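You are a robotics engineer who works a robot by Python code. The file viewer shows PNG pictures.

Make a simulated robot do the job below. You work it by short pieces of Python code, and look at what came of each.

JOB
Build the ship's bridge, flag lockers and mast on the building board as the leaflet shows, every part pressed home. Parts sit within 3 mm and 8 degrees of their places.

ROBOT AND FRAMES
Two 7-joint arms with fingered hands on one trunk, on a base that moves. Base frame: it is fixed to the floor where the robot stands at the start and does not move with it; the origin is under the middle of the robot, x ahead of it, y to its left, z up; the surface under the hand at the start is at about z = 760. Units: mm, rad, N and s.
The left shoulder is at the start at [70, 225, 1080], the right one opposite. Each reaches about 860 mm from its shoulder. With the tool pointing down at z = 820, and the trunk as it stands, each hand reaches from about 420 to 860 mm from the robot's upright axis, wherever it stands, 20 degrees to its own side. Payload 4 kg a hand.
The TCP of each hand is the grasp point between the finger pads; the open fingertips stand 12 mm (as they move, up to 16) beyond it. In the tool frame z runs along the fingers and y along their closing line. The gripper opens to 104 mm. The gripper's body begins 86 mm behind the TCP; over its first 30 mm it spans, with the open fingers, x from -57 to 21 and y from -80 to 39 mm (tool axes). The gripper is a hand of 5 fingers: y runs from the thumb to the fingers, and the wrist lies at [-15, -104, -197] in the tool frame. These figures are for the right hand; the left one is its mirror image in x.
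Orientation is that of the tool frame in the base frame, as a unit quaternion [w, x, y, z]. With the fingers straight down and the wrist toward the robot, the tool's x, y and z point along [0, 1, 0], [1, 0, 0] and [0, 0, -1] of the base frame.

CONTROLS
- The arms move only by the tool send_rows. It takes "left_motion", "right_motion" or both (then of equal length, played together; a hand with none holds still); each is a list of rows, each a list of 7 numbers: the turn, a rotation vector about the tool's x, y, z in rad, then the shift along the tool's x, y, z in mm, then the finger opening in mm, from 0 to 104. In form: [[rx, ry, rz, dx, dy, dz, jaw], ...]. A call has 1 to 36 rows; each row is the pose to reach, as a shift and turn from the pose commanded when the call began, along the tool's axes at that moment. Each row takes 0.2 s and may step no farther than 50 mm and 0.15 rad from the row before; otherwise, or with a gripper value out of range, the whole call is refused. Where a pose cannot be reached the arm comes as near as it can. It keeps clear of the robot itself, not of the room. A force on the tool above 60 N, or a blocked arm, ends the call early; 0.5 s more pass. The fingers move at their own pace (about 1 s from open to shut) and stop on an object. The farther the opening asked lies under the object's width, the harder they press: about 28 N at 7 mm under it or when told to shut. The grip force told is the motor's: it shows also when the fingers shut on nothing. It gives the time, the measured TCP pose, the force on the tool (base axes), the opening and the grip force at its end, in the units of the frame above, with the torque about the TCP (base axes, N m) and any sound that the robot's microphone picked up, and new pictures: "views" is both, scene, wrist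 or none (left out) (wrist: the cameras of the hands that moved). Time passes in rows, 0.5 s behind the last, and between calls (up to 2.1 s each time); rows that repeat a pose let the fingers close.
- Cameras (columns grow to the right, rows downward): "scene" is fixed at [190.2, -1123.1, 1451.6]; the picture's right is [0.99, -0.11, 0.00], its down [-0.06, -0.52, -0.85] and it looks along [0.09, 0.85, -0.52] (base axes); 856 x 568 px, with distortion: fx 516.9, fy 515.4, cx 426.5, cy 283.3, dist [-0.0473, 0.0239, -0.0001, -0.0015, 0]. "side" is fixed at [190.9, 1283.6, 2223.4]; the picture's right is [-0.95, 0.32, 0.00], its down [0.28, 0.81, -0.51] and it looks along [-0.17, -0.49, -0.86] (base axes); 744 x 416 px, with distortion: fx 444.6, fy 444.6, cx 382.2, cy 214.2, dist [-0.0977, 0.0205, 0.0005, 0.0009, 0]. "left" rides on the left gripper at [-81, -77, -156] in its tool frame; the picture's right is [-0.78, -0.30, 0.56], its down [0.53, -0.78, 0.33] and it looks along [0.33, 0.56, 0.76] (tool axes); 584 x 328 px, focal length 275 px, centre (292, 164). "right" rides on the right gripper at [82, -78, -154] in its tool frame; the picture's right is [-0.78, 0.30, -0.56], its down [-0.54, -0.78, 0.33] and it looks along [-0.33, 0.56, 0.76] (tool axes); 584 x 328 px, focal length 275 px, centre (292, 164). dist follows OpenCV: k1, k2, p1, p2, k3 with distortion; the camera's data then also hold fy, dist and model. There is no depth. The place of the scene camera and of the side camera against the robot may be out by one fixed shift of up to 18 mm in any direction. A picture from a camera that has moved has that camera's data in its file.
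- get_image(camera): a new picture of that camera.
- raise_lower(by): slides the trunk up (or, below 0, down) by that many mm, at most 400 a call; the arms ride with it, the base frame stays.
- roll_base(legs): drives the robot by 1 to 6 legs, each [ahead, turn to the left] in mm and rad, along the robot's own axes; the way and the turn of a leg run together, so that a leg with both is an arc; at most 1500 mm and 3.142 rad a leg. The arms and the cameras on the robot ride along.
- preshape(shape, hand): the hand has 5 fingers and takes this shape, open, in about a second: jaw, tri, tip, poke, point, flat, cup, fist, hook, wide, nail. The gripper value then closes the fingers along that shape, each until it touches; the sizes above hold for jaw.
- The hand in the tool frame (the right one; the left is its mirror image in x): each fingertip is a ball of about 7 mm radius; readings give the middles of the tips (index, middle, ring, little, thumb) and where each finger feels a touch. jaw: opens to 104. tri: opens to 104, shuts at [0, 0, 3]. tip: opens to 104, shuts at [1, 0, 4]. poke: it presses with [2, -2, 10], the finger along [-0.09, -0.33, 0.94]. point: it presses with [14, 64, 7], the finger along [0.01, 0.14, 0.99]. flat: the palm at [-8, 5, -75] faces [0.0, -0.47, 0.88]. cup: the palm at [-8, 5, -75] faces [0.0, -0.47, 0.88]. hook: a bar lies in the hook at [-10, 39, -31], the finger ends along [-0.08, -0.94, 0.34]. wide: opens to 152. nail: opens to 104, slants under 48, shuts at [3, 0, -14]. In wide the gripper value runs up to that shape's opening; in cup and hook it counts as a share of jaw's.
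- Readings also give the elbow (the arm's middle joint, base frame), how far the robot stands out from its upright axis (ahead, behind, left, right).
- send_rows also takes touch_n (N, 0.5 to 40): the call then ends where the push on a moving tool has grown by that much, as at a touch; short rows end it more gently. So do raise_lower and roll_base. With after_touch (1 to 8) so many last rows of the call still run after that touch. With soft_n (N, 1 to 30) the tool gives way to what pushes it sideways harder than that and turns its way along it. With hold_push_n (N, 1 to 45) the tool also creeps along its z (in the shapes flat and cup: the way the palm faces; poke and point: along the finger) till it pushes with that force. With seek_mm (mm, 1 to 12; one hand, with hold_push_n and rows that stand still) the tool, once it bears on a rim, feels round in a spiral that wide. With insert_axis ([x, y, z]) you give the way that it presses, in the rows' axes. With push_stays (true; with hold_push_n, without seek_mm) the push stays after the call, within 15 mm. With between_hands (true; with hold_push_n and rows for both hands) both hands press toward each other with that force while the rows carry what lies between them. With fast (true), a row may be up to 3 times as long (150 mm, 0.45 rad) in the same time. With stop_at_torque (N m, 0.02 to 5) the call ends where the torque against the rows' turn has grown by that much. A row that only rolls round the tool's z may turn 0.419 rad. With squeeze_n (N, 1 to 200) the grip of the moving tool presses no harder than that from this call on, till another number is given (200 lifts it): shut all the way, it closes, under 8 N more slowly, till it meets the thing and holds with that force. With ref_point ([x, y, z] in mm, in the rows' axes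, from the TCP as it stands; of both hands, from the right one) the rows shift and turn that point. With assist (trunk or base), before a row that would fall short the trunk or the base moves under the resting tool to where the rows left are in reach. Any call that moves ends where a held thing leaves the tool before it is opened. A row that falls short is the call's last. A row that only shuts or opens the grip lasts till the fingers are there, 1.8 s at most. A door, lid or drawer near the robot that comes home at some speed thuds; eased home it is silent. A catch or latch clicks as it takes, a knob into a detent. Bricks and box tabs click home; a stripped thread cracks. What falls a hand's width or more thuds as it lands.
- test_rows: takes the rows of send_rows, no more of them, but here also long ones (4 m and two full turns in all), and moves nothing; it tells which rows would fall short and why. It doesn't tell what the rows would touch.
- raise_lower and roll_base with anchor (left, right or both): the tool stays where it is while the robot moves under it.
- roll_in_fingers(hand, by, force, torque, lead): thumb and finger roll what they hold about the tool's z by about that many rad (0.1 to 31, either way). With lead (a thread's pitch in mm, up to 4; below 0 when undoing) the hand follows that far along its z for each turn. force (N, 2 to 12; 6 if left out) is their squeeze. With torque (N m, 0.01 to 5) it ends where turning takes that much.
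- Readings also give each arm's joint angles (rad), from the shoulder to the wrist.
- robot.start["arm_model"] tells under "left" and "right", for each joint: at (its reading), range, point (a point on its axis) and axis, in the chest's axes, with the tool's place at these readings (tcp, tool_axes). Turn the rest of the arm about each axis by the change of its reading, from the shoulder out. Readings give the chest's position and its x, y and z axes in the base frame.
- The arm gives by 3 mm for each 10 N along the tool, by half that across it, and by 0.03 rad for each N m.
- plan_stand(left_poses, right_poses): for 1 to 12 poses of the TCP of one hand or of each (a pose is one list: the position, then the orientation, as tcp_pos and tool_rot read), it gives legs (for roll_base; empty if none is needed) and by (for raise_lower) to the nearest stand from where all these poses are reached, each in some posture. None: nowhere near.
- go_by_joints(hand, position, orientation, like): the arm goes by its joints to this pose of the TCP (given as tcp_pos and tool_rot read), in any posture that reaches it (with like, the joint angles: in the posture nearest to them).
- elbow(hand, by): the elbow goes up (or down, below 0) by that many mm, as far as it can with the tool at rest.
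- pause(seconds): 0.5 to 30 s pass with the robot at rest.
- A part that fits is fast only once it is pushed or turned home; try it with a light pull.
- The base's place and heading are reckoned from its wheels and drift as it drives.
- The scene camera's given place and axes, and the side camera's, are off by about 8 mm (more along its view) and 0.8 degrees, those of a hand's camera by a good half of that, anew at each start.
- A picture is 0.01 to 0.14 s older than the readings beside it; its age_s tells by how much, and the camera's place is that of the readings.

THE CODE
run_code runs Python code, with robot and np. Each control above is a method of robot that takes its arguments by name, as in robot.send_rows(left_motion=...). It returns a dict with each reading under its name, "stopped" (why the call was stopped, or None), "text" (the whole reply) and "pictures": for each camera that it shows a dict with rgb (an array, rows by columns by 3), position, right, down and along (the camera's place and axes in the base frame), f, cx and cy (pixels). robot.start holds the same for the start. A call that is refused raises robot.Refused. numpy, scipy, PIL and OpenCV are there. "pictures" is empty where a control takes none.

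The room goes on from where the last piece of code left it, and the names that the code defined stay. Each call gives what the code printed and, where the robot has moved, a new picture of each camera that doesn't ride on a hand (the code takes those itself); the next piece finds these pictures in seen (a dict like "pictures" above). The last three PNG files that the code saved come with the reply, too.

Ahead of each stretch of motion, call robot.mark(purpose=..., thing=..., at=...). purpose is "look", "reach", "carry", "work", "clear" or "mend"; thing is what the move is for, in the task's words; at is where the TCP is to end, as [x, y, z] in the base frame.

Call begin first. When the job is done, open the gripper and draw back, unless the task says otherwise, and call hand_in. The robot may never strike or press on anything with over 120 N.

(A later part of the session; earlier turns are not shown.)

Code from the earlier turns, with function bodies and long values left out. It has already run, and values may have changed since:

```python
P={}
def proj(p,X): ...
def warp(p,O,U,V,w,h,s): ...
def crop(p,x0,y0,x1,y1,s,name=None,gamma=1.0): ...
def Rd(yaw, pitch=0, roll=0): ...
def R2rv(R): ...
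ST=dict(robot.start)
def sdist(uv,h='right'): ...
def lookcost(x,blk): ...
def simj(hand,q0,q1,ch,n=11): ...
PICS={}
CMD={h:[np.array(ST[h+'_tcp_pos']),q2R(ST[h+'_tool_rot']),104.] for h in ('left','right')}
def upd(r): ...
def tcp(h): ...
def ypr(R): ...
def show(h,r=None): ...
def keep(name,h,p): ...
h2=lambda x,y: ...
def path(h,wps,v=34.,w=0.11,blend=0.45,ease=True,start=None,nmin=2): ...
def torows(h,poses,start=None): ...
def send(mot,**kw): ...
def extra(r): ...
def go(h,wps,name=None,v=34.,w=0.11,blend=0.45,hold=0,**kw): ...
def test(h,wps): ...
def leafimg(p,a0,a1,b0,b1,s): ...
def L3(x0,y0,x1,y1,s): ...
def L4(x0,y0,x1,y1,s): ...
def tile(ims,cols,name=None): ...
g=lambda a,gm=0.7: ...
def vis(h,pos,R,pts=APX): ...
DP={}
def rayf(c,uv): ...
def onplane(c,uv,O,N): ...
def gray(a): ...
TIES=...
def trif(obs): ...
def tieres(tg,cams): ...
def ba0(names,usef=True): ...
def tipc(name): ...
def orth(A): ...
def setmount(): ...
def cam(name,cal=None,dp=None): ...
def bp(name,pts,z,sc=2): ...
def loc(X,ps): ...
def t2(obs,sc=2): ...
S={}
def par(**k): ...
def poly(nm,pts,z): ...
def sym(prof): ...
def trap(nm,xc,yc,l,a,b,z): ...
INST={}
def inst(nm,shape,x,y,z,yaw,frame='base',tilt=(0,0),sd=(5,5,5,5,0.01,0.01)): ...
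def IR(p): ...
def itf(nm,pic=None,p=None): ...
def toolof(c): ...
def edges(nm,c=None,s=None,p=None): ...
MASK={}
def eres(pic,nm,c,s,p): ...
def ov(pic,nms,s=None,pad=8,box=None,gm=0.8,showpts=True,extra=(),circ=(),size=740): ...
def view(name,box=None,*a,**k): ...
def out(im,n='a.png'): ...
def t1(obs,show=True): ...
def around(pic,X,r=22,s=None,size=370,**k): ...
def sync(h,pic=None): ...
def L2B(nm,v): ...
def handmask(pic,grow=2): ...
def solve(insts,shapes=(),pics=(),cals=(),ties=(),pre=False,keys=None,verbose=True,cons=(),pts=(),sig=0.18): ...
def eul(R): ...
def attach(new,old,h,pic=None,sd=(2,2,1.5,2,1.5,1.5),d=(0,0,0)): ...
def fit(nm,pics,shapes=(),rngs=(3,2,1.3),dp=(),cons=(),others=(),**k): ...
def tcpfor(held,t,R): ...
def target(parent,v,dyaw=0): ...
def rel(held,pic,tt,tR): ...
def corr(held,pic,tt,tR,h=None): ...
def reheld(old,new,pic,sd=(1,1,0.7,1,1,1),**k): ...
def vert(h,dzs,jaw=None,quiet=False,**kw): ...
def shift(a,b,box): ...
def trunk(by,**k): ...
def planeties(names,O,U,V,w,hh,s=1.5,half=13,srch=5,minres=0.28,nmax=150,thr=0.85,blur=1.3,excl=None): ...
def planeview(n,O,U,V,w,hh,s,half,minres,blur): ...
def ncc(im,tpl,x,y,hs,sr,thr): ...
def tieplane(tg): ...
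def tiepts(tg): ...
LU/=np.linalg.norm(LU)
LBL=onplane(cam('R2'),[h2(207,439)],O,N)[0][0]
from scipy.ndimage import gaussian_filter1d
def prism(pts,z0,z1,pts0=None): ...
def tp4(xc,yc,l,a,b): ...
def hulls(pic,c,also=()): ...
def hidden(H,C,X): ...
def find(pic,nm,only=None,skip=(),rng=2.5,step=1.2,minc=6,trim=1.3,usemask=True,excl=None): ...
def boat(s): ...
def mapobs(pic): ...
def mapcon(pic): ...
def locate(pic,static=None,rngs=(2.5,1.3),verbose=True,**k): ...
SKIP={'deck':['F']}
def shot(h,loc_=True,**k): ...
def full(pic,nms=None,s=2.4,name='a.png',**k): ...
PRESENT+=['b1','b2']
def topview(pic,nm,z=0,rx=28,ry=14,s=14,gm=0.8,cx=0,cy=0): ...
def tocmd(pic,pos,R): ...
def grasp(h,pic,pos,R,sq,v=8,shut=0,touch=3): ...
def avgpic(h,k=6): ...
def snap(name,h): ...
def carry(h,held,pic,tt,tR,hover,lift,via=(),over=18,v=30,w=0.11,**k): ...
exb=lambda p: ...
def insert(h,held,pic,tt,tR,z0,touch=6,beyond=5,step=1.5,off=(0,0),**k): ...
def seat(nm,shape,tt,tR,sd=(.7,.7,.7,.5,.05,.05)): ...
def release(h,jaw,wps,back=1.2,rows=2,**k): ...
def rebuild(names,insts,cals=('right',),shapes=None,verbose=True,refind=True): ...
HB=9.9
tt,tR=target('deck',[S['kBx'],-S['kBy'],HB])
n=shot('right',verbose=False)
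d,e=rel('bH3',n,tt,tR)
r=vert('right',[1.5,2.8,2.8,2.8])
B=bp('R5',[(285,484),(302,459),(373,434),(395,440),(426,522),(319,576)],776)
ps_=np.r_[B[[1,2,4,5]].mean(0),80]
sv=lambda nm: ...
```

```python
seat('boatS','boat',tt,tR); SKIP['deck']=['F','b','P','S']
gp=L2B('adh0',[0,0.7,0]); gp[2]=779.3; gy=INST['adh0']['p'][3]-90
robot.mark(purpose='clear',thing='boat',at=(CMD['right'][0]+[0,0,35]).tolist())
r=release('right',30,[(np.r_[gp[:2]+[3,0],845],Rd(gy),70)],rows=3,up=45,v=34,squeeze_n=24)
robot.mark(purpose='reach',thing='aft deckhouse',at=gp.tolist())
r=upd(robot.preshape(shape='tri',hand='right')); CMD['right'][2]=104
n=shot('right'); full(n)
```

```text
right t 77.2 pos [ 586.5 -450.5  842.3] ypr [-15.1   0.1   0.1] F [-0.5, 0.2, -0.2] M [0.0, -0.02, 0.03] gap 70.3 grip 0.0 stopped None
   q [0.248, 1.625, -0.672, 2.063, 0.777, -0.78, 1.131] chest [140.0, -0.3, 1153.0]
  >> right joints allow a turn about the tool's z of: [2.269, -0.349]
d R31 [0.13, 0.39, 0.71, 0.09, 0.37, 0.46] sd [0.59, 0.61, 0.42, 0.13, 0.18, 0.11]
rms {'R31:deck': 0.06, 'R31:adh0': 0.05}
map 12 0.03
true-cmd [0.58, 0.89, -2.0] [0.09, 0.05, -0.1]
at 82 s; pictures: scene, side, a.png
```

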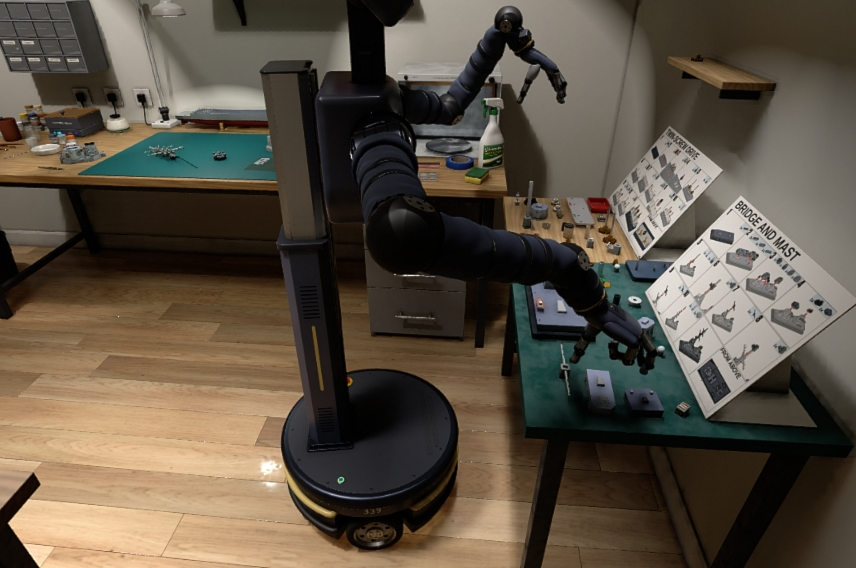

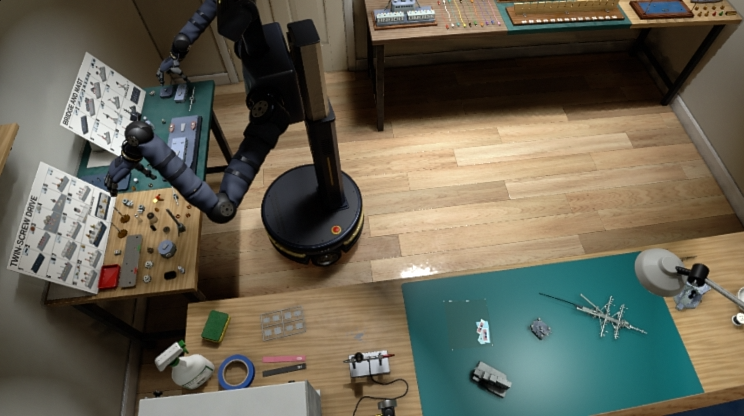

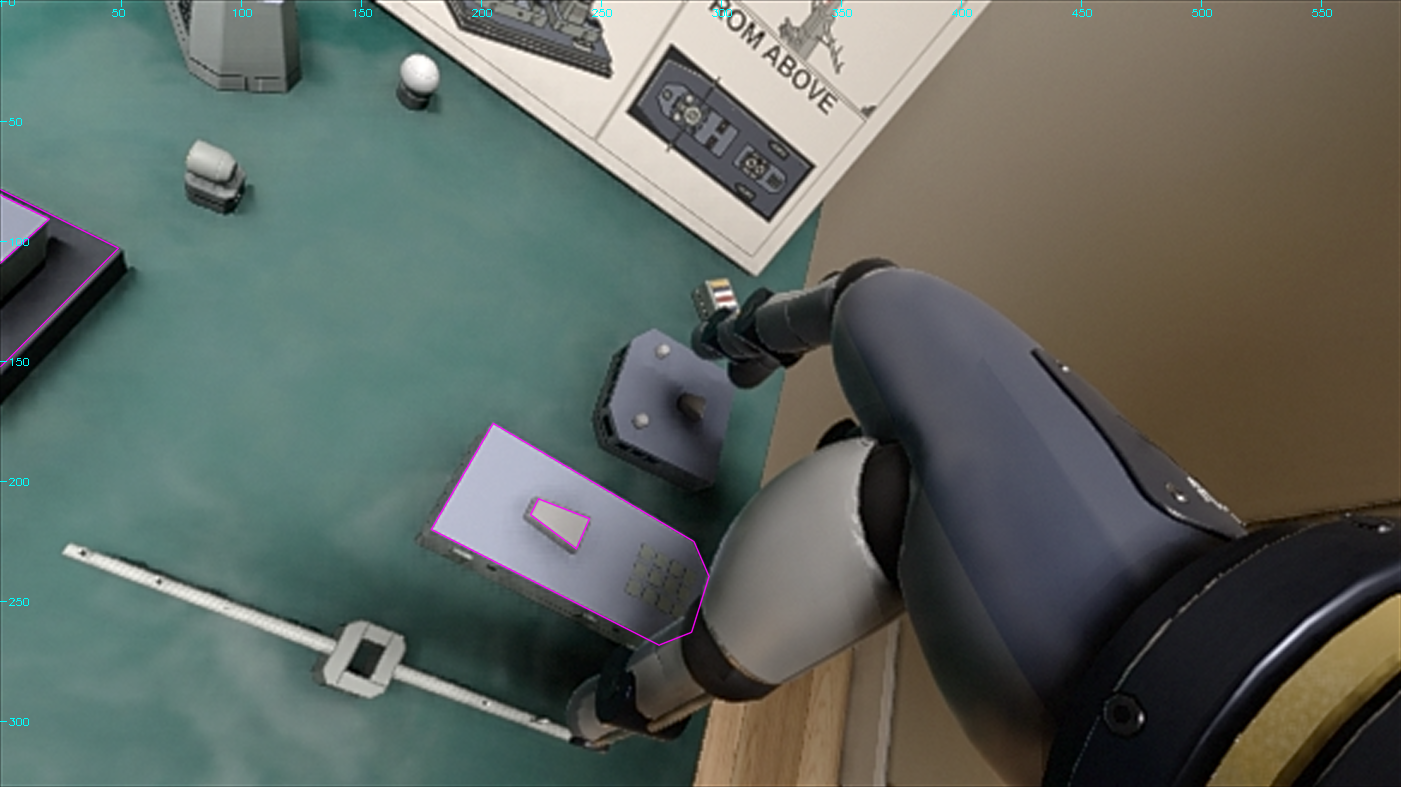

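```python
def grasp2(h,pic,pos,R,jaw,sq,above=28,v=12,touch=3,wait=0,via=()):
    cp,cR=tocmd(pic,pos,R); up=-cR[:,2]
    r=send({h:path(h,list(via)+[(cp+up*above,cR,jaw),(cp,cR,jaw)],v=v,w=0.08)},touch_n=touch)
    if r['stopped']: show(h); print(r.get(h+'_touch')); sync(h); return r
    r=send({h:[(cp,cR,0)]*(1+wait)},squeeze_n=sq); show(h); extra(r); print('tips',ST[h+'_fingertips'],'touch',r.get(h+'_touch')); return r
grasp2('right',n,gp,Rd(gy),53,24,above=32)
PRESENT.remove('adh0') if 'adh0' in PRESENT else None
n=shot('right'); attach('aH','adh0','right',n,sd=(2,2,.6,4,1,1)); fit('aH',[n]); t,R=itf('aH',cam(n)); print(t,eul(R))
out(ov(n,['aH'],pad=25,gm=0.55))
```

```text
right t 87.8 pos [ 583.7 -451.3  779.9] ypr [-15.1   0.1  -0.1] F [0.3, -0.8, -0.1] M [-0.01, 0.01, -0.01] gap 37.5 grip 24.1 stopped None
   q [0.187, 1.499, -0.731, 1.972, 0.588, -0.731, 1.197] chest [140.0, -0.4, 1153.0]
  >> right joints allow a turn about the tool's z of: [2.269, -0.349]
tips [[8.4, 24.8, 3.6], [-9.4, 26.0, 3.2], [-24.8, -7.0, -57.9], [-36.5, -7.6, -64.0], [-0.7, -25.9, 2.4]] touch [[8.7, 20.5, 4.3], [-9.4, 21.4, 3.8], None, None, [0.2, -21.5, 3.0]]
d R32 [-0.01, 0.48, 0.23, 0.16, 0.49, -0.52] sd [0.82, 0.83, 0.88, 0.49, 0.38, 0.35]
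rms {}
map 3 0.06
true-cmd [1.36, 0.83, -2.01] [0.16, 0.13, -0.15]
i aH [0.11, 0.14, 3.01, 90.35, 0.19, 0.4] sd [0.12, 0.08, 0.21, 0.16, 0.33, 0.23]
rms {'R32:aH': 0.06}
[ 583.8 -450.6  782.3] [75.3  0.2  0.3]
at 88 s; pictures: scene, side, a.png
```

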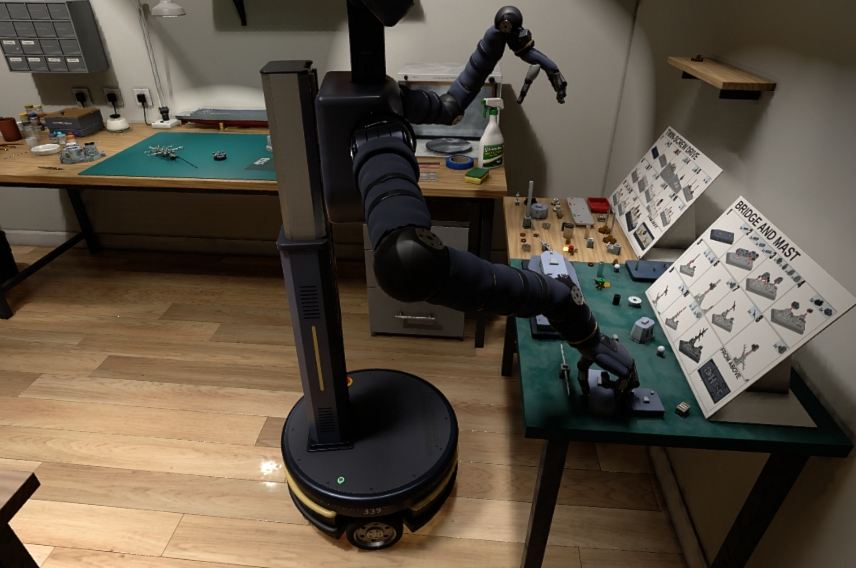

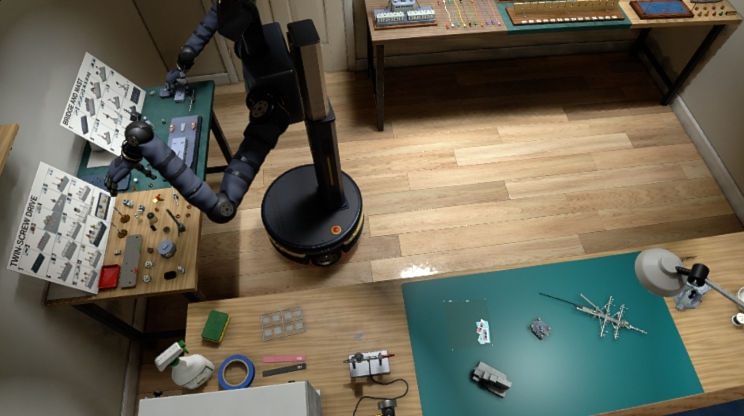

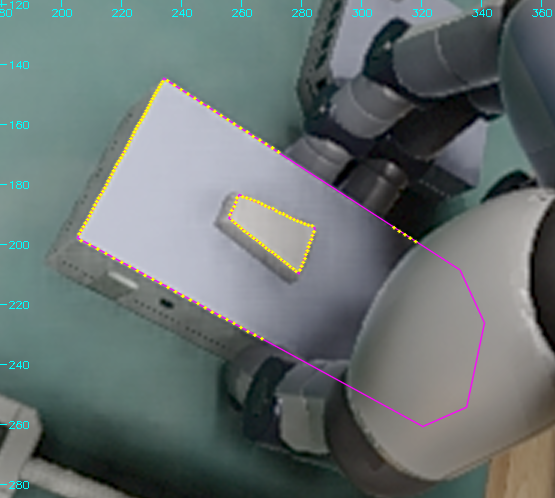

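```python
sync('right',n)
HA=22.0
tt,tR=target('deck',[S['kAx'],0,HA])
robot.mark(purpose='carry',thing='aft deckhouse',at=tcpfor('aH',tt,tR)[0].tolist())
PRESENT.append('aH')
carry('right','aH',n,tt,tR,9,848,over=22,v=28)
n=shot('right')
reheld('aH','aH2',n,sd=(1,1,.5,2,1.5,1.5)); d,e=rel('aH2',n,tt,tR)
full(n,['deck','fdh','boatP','boatS','aH2'])
```

```text
right t 91.1 pos [ 586.9 -204.4  822.8] ypr [-11.8  -0.    0.5] F [-0.7, 0.1, 0.2] M [0.06, 0.01, 0.03] gap 34.4 grip 23.9 stopped None
   q [0.515, 0.853, -0.881, 2.272, 0.337, -1.593, 1.239] chest [139.5, -1.0, 1154.9]
  >> right joints allow a turn about the tool's z of: [0.524, -4.363]
tips [[7.9, 24.9, 4.3], [-9.6, 24.5, 4.2], [-24.1, -4.4, -64.7], [-36.5, -6.4, -70.3], [-0.7, -25.9, 2.4]] touch [[7.7, 21.3, 3.5], [-9.0, 20.9, 3.6], None, None, [0.1, -21.7, 3.3]]
d R33 [-0.03, 0.89, -0.4, 0.45, -0.23, 0.02] sd [0.36, 0.24, 0.21, 0.07, 0.07, 0.05]
rms {'R33:deck': 0.06, 'R33:fdh': 0.07, 'R33:boatP': 0.14, 'R33:boatS': 0.49}
map 58 0.08
true-cmd [-0.1, -0.32, 1.4] [-0.34, -0.49, 0.34]
i aH2 [-0.05, 0.01, 2.95, 90.17, 0.28, 0.42] sd [0.12, 0.08, 0.21, 0.16, 0.35, 0.23]
rms {'R33:aH2': 0.06}
part - target (target axes): [-0.48, 0.16, 10.33] yaw,pitch,roll [-0.53, -0.25, 0.5]
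at 91 s; pictures: scene, side, a.png
```

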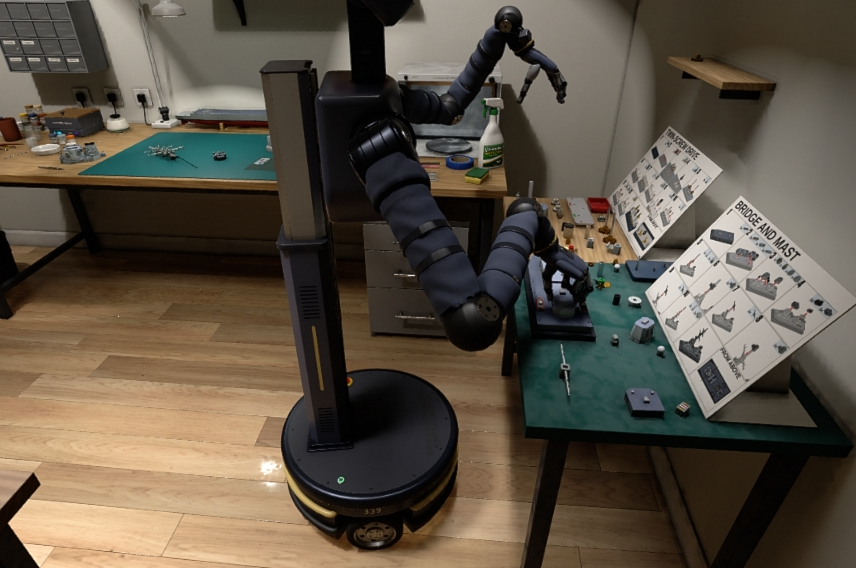

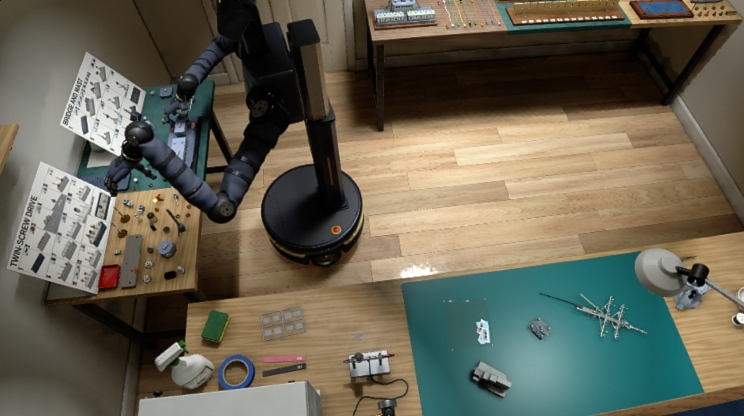

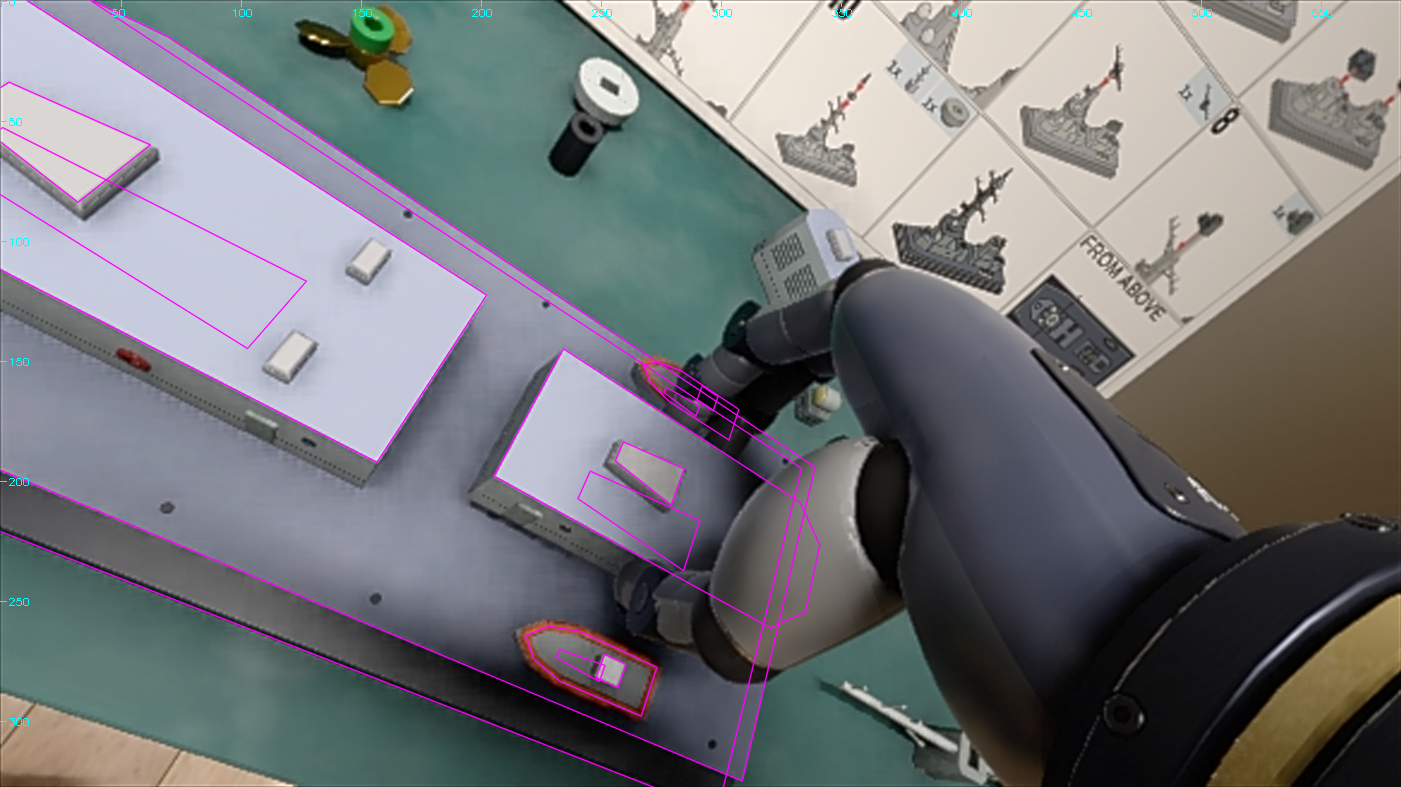

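```python
robot.mark(purpose='work',thing='aft deckhouse',at=tcpfor('aH2',tt,tR)[0].tolist())
r=insert('right','aH2',n,tt,tR,7,touch=7,beyond=6,off=0.25*d[:2]); print(r.get('right_touch'))
n=shot('right',verbose=False); reheld('aH2','aH3',n,sd=(1,1,1,2,2,2)); d,e=rel('aH3',n,tt,tR)
def pull(h,target=-2.8,k=1.7):
    F=ST[h+'_contact_force'][2]; dz=(F-target)/k
    return vert(h,[dz*0.55,dz,dz,dz])
if 'snap' in r['text']: pull('right')
```

```text
STOPPED: stopped in row 7 (right hand): the force on the tool changed by as much as was asked; the commanded pose now lies on the row's line, as far along as the tool got
right t 93.1 pos [ 587.8 -204.6  818.1] ypr [-11.3   0.7   0.2] F [0.1, -0.5, 2.9] M [-0.01, 0.01, 0.01] gap 34.4 grip 24.2 stopped stopped in row 7 (right hand): the force on the tool changed by as much as was asked; the commanded pose now lies on the row's line, as far along as the tool got
   q [0.503, 0.855, -0.892, 2.267, 0.311, -1.573, 1.232] chest [139.1, -1.0, 1154.8]
  >> right joints allow a turn about the tool's z of: [0.524, -4.363]
  >> stopped in row 7 (right hand): the force on the tool changed by as much as was asked; the commanded pose now lies on the row's line, as far along as the tool got
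by the readings the part is 5.6 above its seat
[[8.1, 20.9, 4.4], [-9.2, 20.5, 3.6], None, None, [0.4, -21.9, 3.0]]
i aH3 [-0.01, -0.08, 3.01, 89.92, 0.25, 0.39] sd [0.13, 0.08, 0.22, 0.16, 0.35, 0.24]
rms {'R34:aH3': 0.06}
part - target (target axes): [-0.27, -0.44, 5.6] yaw,pitch,roll [-0.11, 0.04, -0.24]
at 93 s; pictures: scene, side
```

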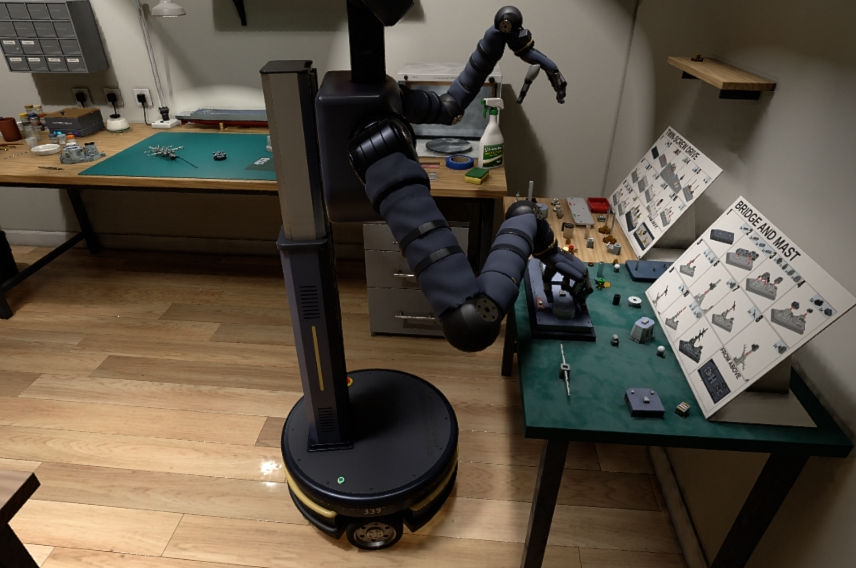

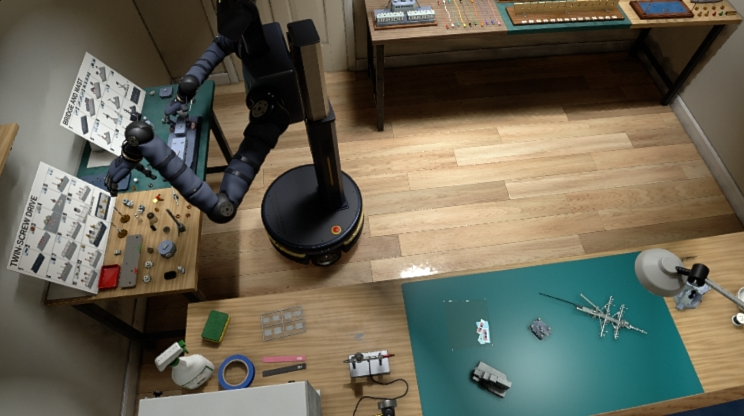

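```python
print({k:round(S[k],2) for k in ['aL','aW','axm','aWb','kUx','kAx','kAl','kAh']})
tile([topview('R31','adh0',0,rx=62,ry=30,s=6,gm=0.55),topview('R5','adh0',0,rx=62,ry=30,s=6,gm=0.55),topview('R31','adh0',-22,rx=62,ry=30,s=6,gm=0.55),topview('R5','adh0',-22,rx=62,ry=30,s=6,gm=0.55),topview('R34','aH3',-22,rx=62,ry=30,s=6,gm=0.55),topview('R14','fdh',-24,rx=62,ry=35,cx=25,s=6,gm=0.55)],2,'a.png')
# leaflet top view from the best pictures, averaged
def leafavg(a0,a1,b0,b1,s,names=None,minres=0.5):
    O,N=tieplane(TIES['leaf']); B=LBL-N*((LBL-O)@N); U=LU-N*(LU@N); U/=np.linalg.norm(U); V=np.cross(N,U); acc=0; W=0; used=[]
    for nm in names or [k for k in PICS if k in DP and PICS[k]['hand']=='right']:
        c=cam(nm); cs=np.array([B+U*a+V*b for a in (a0,(a0+a1)/2,a1) for b in (b0,(b0+b1)/2,b1)]); uv=proj(c,cs)
        if ((cs-c['position'])@c['along']).min()<30 or uv.min()<1 or uv[:,0].max()>582 or uv[:,1].max()>326: continue
        if (MASK[nm][uv[:,1].astype(int),uv[:,0].astype(int)].any() if nm in MASK else (sdist(uv)<0).any()): continue
        J=np.stack([proj(c,cs[4]+U)[0]-uv[4],proj(c,cs[4]+V)[0]-uv[4]]); res=np.linalg.svd(J)[1][1]
        if res<minres: continue
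        im=warp(c,B+U*a0+V*b1,U,-V,a1-a0,b1-b0,s).astype(np.float32); im*=215/np.percentile(im,90); w=res**6; acc=acc+im*w; W+=w; used.append((nm,round(res,2)))
    print(used); return np.clip(acc/W,0,255).astype(np.uint8)
im=leafavg(318,424,35,90,13); out(g(im,0.6),'b.png')
```

```text
{'aL': np.float64(102.93), 'aW': np.float64(41.93), 'axm': np.float64(-39.97), 'aWb': np.float64(22.71), 'kUx': np.float64(16.04), 'kAx': np.float64(-87.84), 'kAl': np.float64(42.31), 'kAh': np.float64(5.82)}
[('R19', np.float64(0.52)), ('R20', np.float64(0.53)), ('R33', np.float64(0.53)), ('R34', np.float64(0.53))]
at 93 s; pictures: a.png, b.png
```

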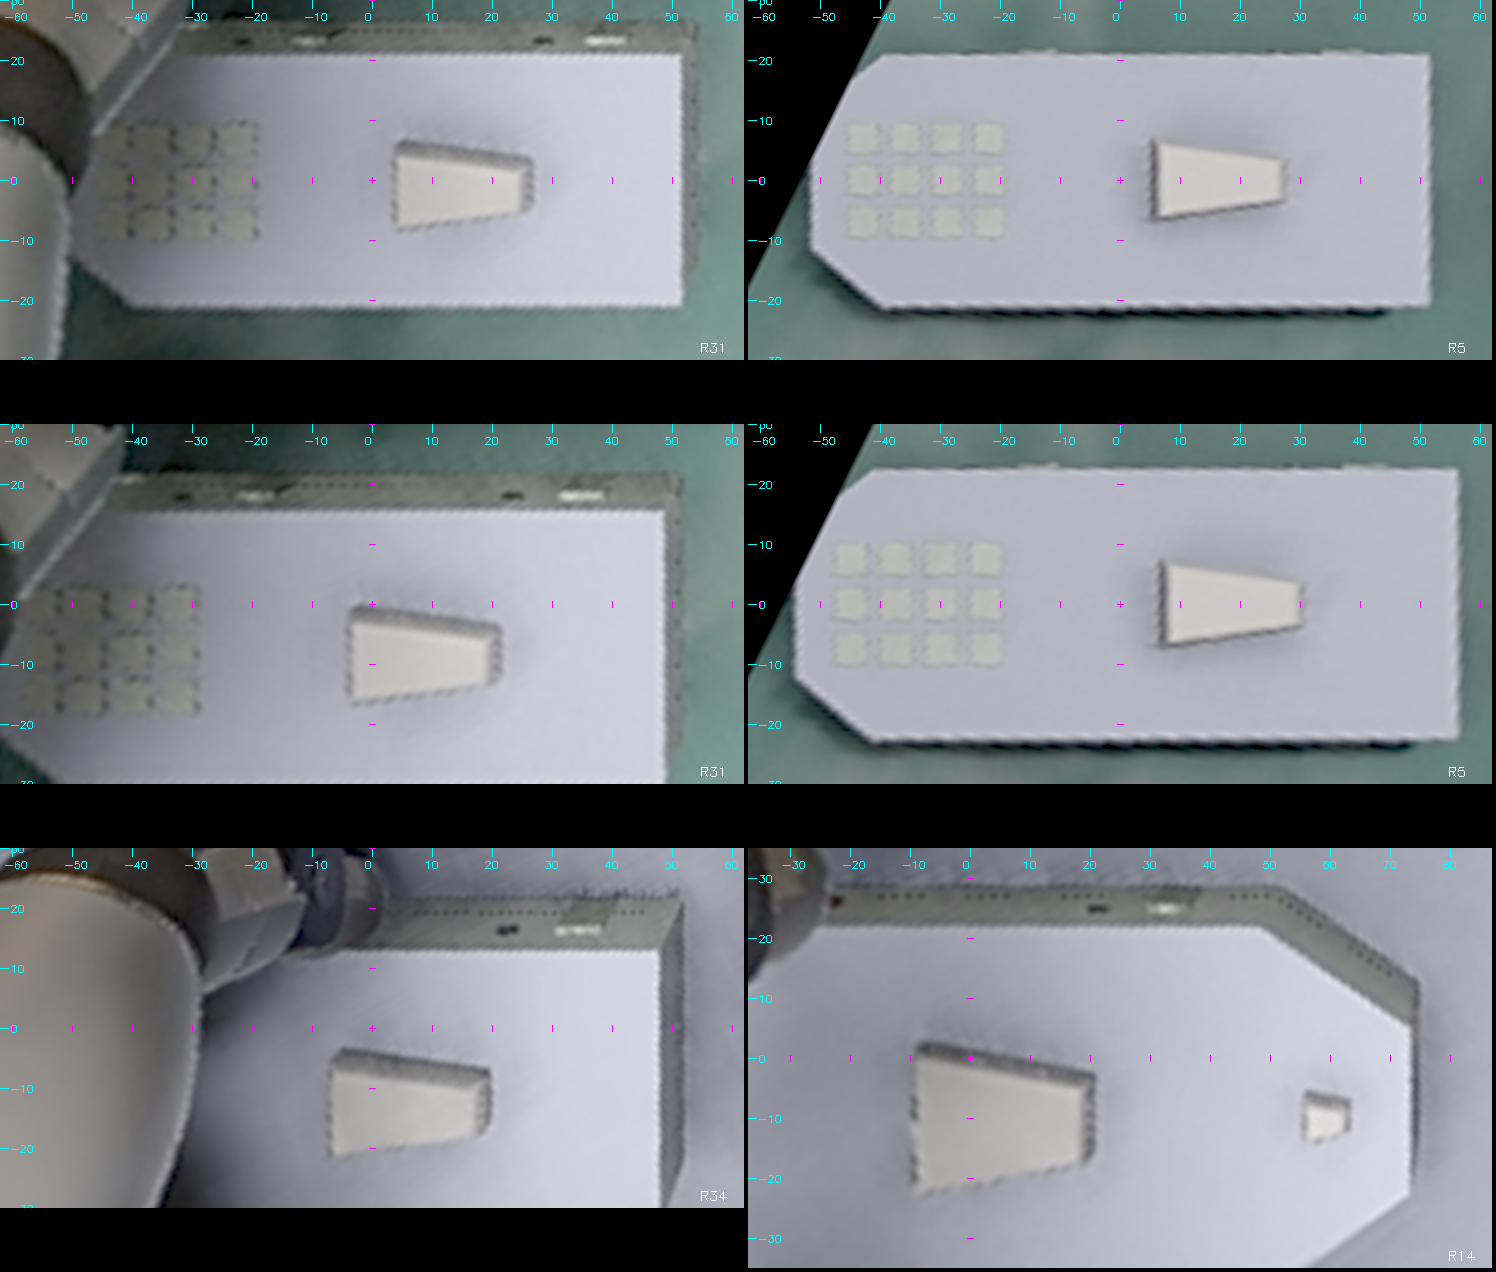

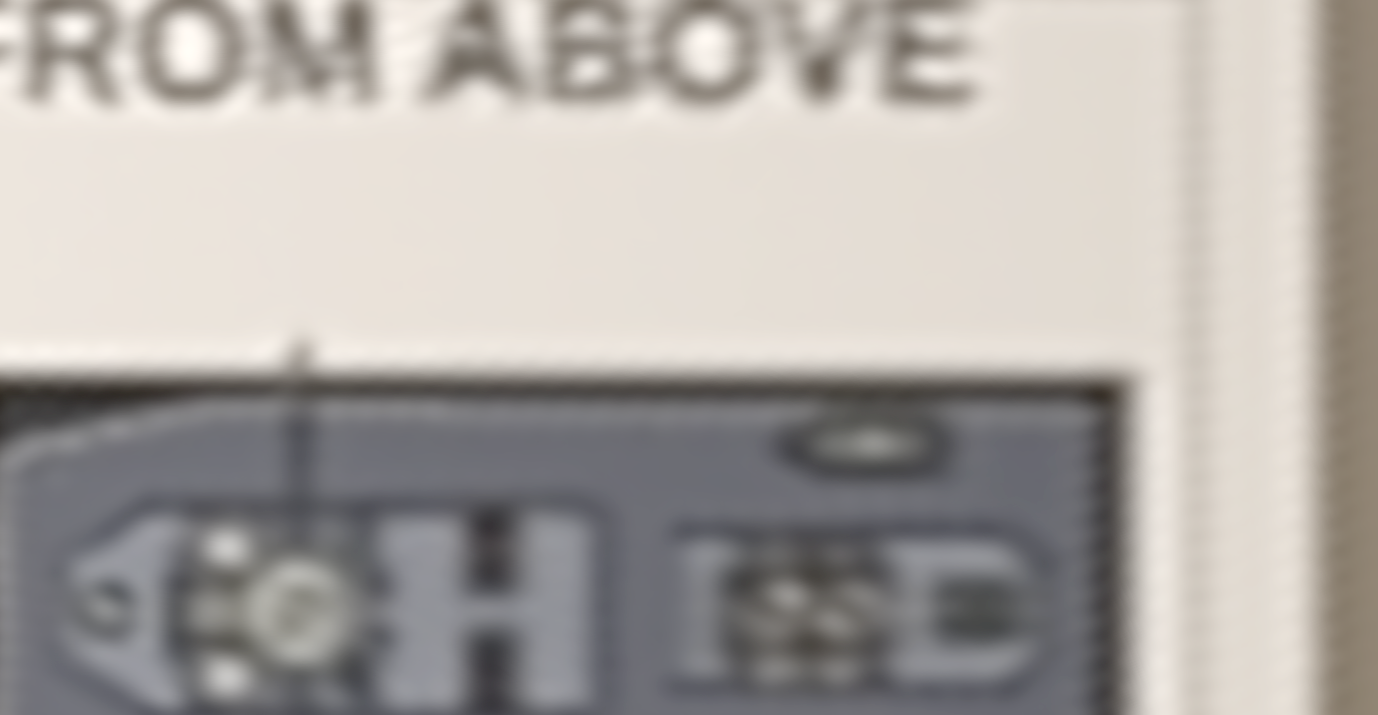

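```python
im=leafavg(314,420,14,66,13,minres=0.6); out(g(im,0.6),'b.png')
gr=gray(im); 
cy=np.arange(gr.shape[0])[(gr[:,300:1100].mean(1)<120)]; y0,y1=cy.min(),cy.max(); yc=(y0+y1)/2; print(y0,y1)
def ed(prof):
    d=gaussian_filter1d(prof,3,order=1); return [(i,round(float(d[i]),1)) for i in range(1,len(d)-1) if abs(d[i])>0.45 and abs(d[i])>=abs(d[i-1]) and abs(d[i])>abs(d[i+1])]
for off in (0,-28,28,-55,55):
    print(off,ed(gr[int(yc+off-8):int(yc+off+8)].mean(0)))
```

```text
[('R31', np.float64(0.83))]
60 533
0 [(8, -9.4), (38, 4.7), (57, -2.3), (100, -1.1), (113, 2.4), (126, -1.5), (142, 2.8), (166, -3.7), (185, 3.8), (212, -4.8), (233, 3.9), (262, 2.4), (281, -3.7), (299, 5.6), (317, -3.9), (337, 1.0), (358, -1.3), (378, 2.1), (396, -3.4), (437, 2.5), (456, -0.6), (514, -0.5), (530, 0.7), (546, -0.5), (616, 0.6), (635, -3.5), (657, 1.2), (716, -1.0), (734, 3.6), (758, -2.8), (795, 4.1), (815, -3.4), (838, 3.8), (855, -2.6), (871, 1.5), (886, -2.1), (907, 3.3), (926, -4.2), (947, 4.0), (979, -3.5), (1073, 1.9), (1093, -1.8), (1114, 1.0), (1150, -3.0), (1182, 8.0), (1233, -2.6), (1255, 2.8), (1334, 0.9), (1364, -7.0)]
-28 [(10, -9.2), (37, 5.7), (56, -2.7), (99, -1.5), (117, 4.0), (135, -2.5), (160, -0.5), (173, 1.4), (191, 1.1), (211, -4.4), (232, 1.6), (249, -0.9), (262, 0.5), (274, -0.8), (310, 4.3), (338, -1.6), (350, 0.7), (361, -1.6), (373, 1.7), (390, -4.9), (408, 0.5), (421, -2.2), (440, 3.7), (491, 0.6), (512, -4.5), (568, 3.5), (618, 0.7), (637, -3.7), (655, 1.3), (714, -0.8), (736, 3.2), (759, -3.2), (808, 1.8), (820, 1.8), (849, -3.2), (885, 3.5), (908, -2.2), (949, 3.6), (981, -2.5), (1002, 1.1), (1030, 0.9), (1045, -1.4), (1090, -1.0), (1115, 0.8), (1150, -3.1), (1182, 8.0), (1233, -2.9), (1257, 2.7), (1335, 0.9), (1363, -7.1)]
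28 [(8, -9.5), (37, 5.3), (56, -2.2), (100, -1.5), (118, 3.4), (134, -2.9), (149, 0.5), (160, -0.9), (179, 2.9), (212, -5.3), (235, 2.6), (277, -1.4), (302, 4.5), (319, -1.9), (331, 0.5), (341, -0.8), (354, 1.5), (372, 1.1), (392, -3.9), (421, -1.8), (439, 3.7), (493, 0.7), (513, -4.0), (532, 0.5), (544, -0.9), (572, 3.3), (591, -0.5), (637, -3.3), (656, 1.4), (715, -1.0), (734, 2.8), (762, -3.1), (799, 5.5), (819, -3.4), (848, -3.2), (881, 3.9), (901, -3.5), (924, -1.4), (945, 3.6), (978, -3.5), (1012, 1.3), (1037, 1.0), (1050, -0.9), (1069, 1.9), (1092, -2.0), (1112, 1.1), (1149, -2.7), (1179, 7.9), (1212, -1.0), (1233, -2.2), (1255, 2.3), (1333, 0.8), (1364, -7.4)]
-55 [(9, -9.9), (37, 4.7), (57, -2.3), (105, -1.2), (131, 1.5), (222, -3.0), (259, 6.8), (292, -5.5), (315, 0.7), (330, -0.5), (354, -0.9), (367, 1.0), (380, -1.4), (434, 2.6), (513, -3.7), (533, 2.0), (548, -1.8), (569, 3.2), (596, -0.6), (614, 0.6), (636, -3.2), (657, 1.6), (715, -1.2), (736, 2.9), (764, -1.0), (786, -3.7), (805, 2.8), (822, -1.2), (844, -1.6), (880, 2.9), (902, -3.4), (942, 2.8), (962, -0.6), (976, 0.9), (989, -0.6), (1000, 0.6), (1012, -0.8), (1037, -0.6), (1066, -3.2), (1090, 1.4), (1149, -2.8), (1182, 8.1), (1212, -0.7), (1234, -2.6), (1257, 2.2), (1338, 0.9), (1364, -7.5)]
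55 [(8, -9.3), (38, 5.2), (57, -2.6), (100, -1.7), (115, 1.1), (139, 3.2), (156, -0.8), (220, -2.3), (261, 4.8), (286, -4.3), (333, 3.2), (353, -1.9), (385, -3.1), (412, 1.7), (436, 2.0), (489, 0.7), (511, -4.0), (529, 0.6), (541, -1.0), (570, 3.3), (617, 0.6), (636, -3.7), (655, 1.2), (715, -0.7), (736, 3.5), (767, -3.1), (810, 3.5), (830, -1.2), (854, -2.2), (872, 2.8), (911, -3.8), (937, 3.2), (975, -0.5), (987, 0.5), (999, -0.5), (1010, 0.5), (1022, -0.5), (1035, 0.6), (1073, -2.4), (1104, 1.0), (1148, -2.6), (1180, 7.5), (1211, -0.9), (1233, -2.3), (1256, 2.2), (1337, 1.1), (1364, -7.2)]
at 93 s; pictures: b.png
```

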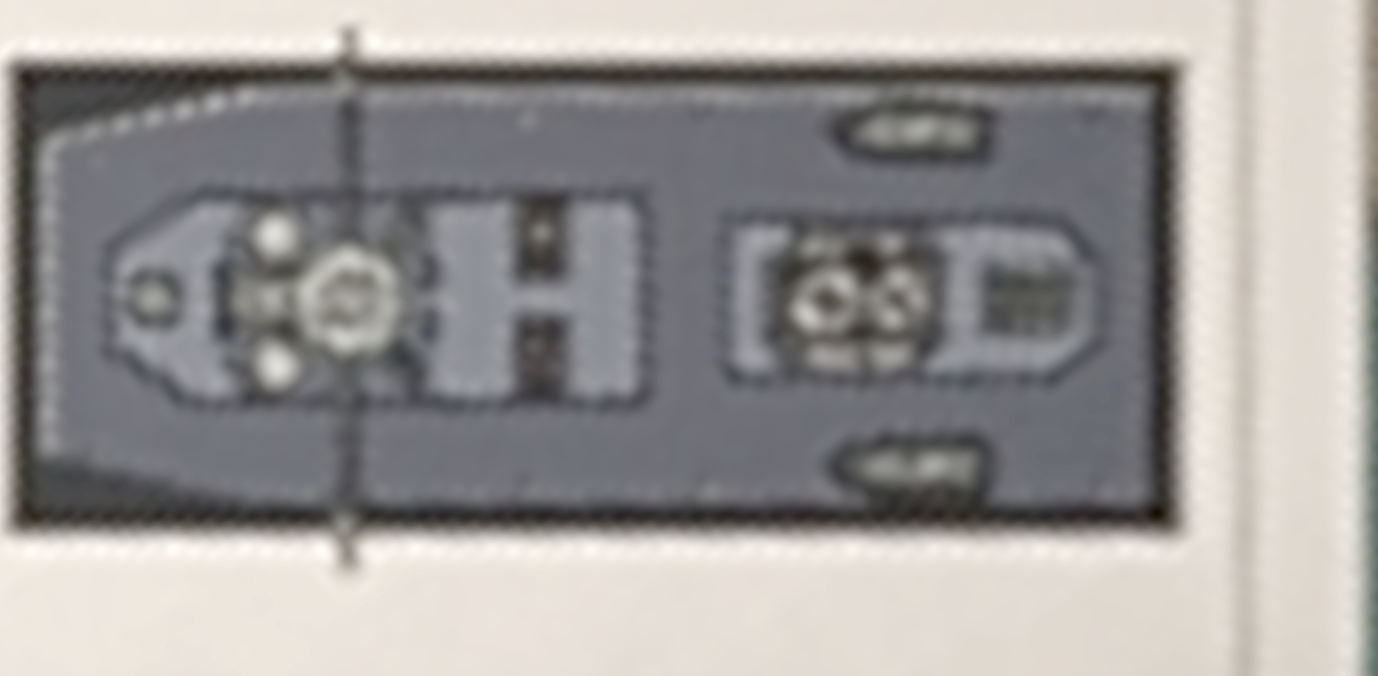

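```python
def seek(h,mm=2,F=8,rows=2,**k):
    j=CMD[h][2]; z0=tcp(h)[0].copy()
    r=upd(robot.send_rows(**{h+'_motion':[[0,0,0,0,0,0,j]]*rows},hold_push_n=F,seek_mm=mm,**k)); show(h); extra(r); print('moved',tcp(h)[0]-z0,r.get(h+'_touch'))
    CMD[h][0]=CMD[h][0]+tcp(h)[0]-z0
    return r
r=seek('right',2,9)
n=shot('right',verbose=False); reheld('aH3','aH4',n,sd=(1,1,1,2,2,2)); d,e=rel('aH4',n,tt,tR)
```

```text
right t 96.1 pos [ 587.7 -203.5  813. ] ypr [-11.1   0.1   0.5] F [-0.5, -1.3, 0.8] M [-0.02, 0.01, 0.0] gap 34.0 grip 24.1 stopped stopped in row 2 (right hand): it sank and bears again, or is held from two sides; the commanded pose is now the measured one
   q [0.494, 0.853, -0.887, 2.257, 0.318, -1.56, 1.229] chest [139.1, -1.2, 1154.8]
  >> right joints allow a turn about the tool's z of: [0.524, -4.363]
  >> the right tool went since the first touch: [-0.7, 0.1, -4.2]
  >> heard: snap
  >> stopped in row 2 (right hand): it sank and bears again, or is held from two sides; the commanded pose is now the measured one
moved [-0.1  1.1 -5.1] [[8.2, 21.2, 3.8], [-8.8, 20.2, 4.0], None, None, [0.8, -22.4, 3.1]]
i aH4 [-0.25, 0.01, 2.99, 89.79, 0.9, 0.25] sd [0.14, 0.09, 0.22, 0.16, 0.4, 0.27]
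rms {'R35:aH4': 0.05}
part - target (target axes): [-0.09, 0.3, 1.04] yaw,pitch,roll [-0.12, 0.36, 0.27]
at 96 s; pictures: scene, side
```

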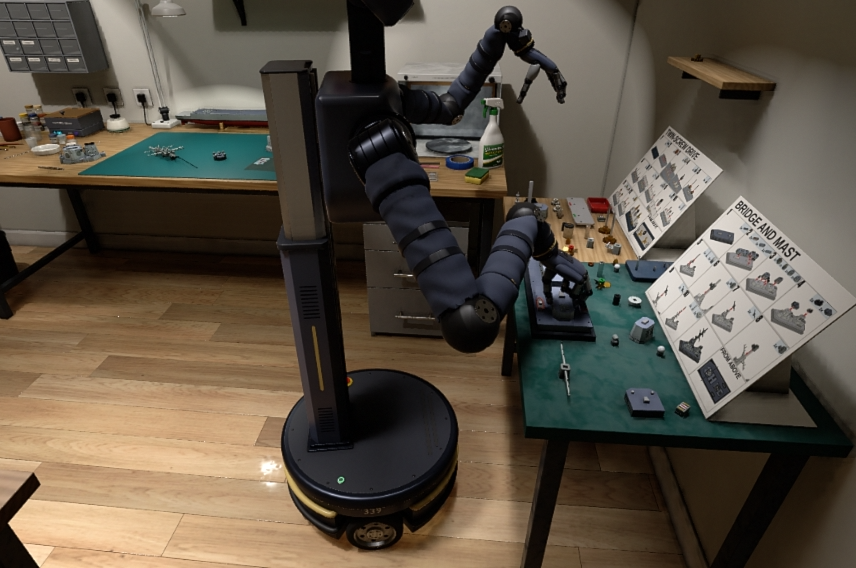

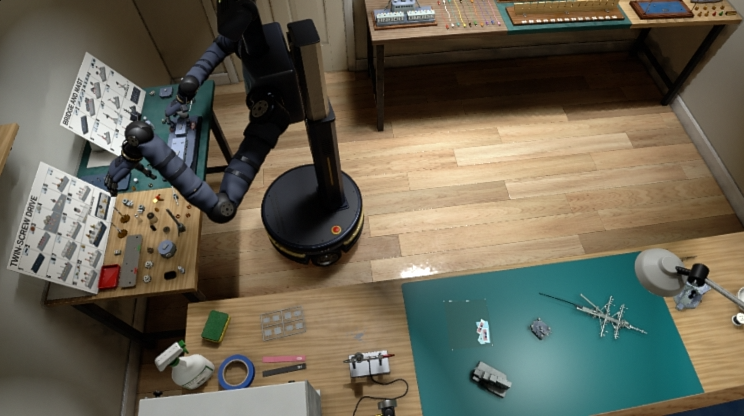

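```python
r=pull('right')
Xk=t1({'R5':(172.5,56),'R6':(312,190.5),'R1':(225.5,218.5)}); 
F=bp('R5',[(153.5,56.5),(167,42.5),(174,42.5),(187,52),(188.5,57.5),(176.5,72),(168.5,72),(154.5,62)],Xk[2]-4.5,sc=1); print(F)
fp=[k for k in PICS if k in DP and PICS[k]['hand']=='right' and (lambda u:10<u[0]<574 and 10<u[1]<318 and ((MASK[k][int(u[1]),int(u[0])]==0) if k in MASK else sdist([u])[0]>0))(proj(cam(k),Xk-[0,0,25])[0])]; print(fp)
tile([around(p_,Xk-[0,0,25],38,gm=0.6) for p_ in fp][:12],4,'a.png')
```

```text
right t 97.0 pos [ 587.7 -203.5  813.2] F [-0.3, -0.5, -0.8] mean [-0.42, -0.42, -1.81] M [0.02, 0.02, 0.03] gap 33.9 grip 23.5
[ 747.  -282.3  799.7] err 0.32
[[ 727.7 -277.1  795.2]
 [ 752.5 -261.2  795.2]
 [ 761.  -262.2  795.2]
 [ 770.5 -277.1  795.2]
 [ 768.4 -284.8  795.2]
 [ 743.5 -301.   795.2]
 [ 734.4 -299.2  795.2]
 [ 725.3 -284.1  795.2]]
['R0', 'R1', 'R2', 'R5', 'R6', 'R19', 'R20', 'R33', 'R34', 'R35']
at 97 s; pictures: scene, side, a.png
```

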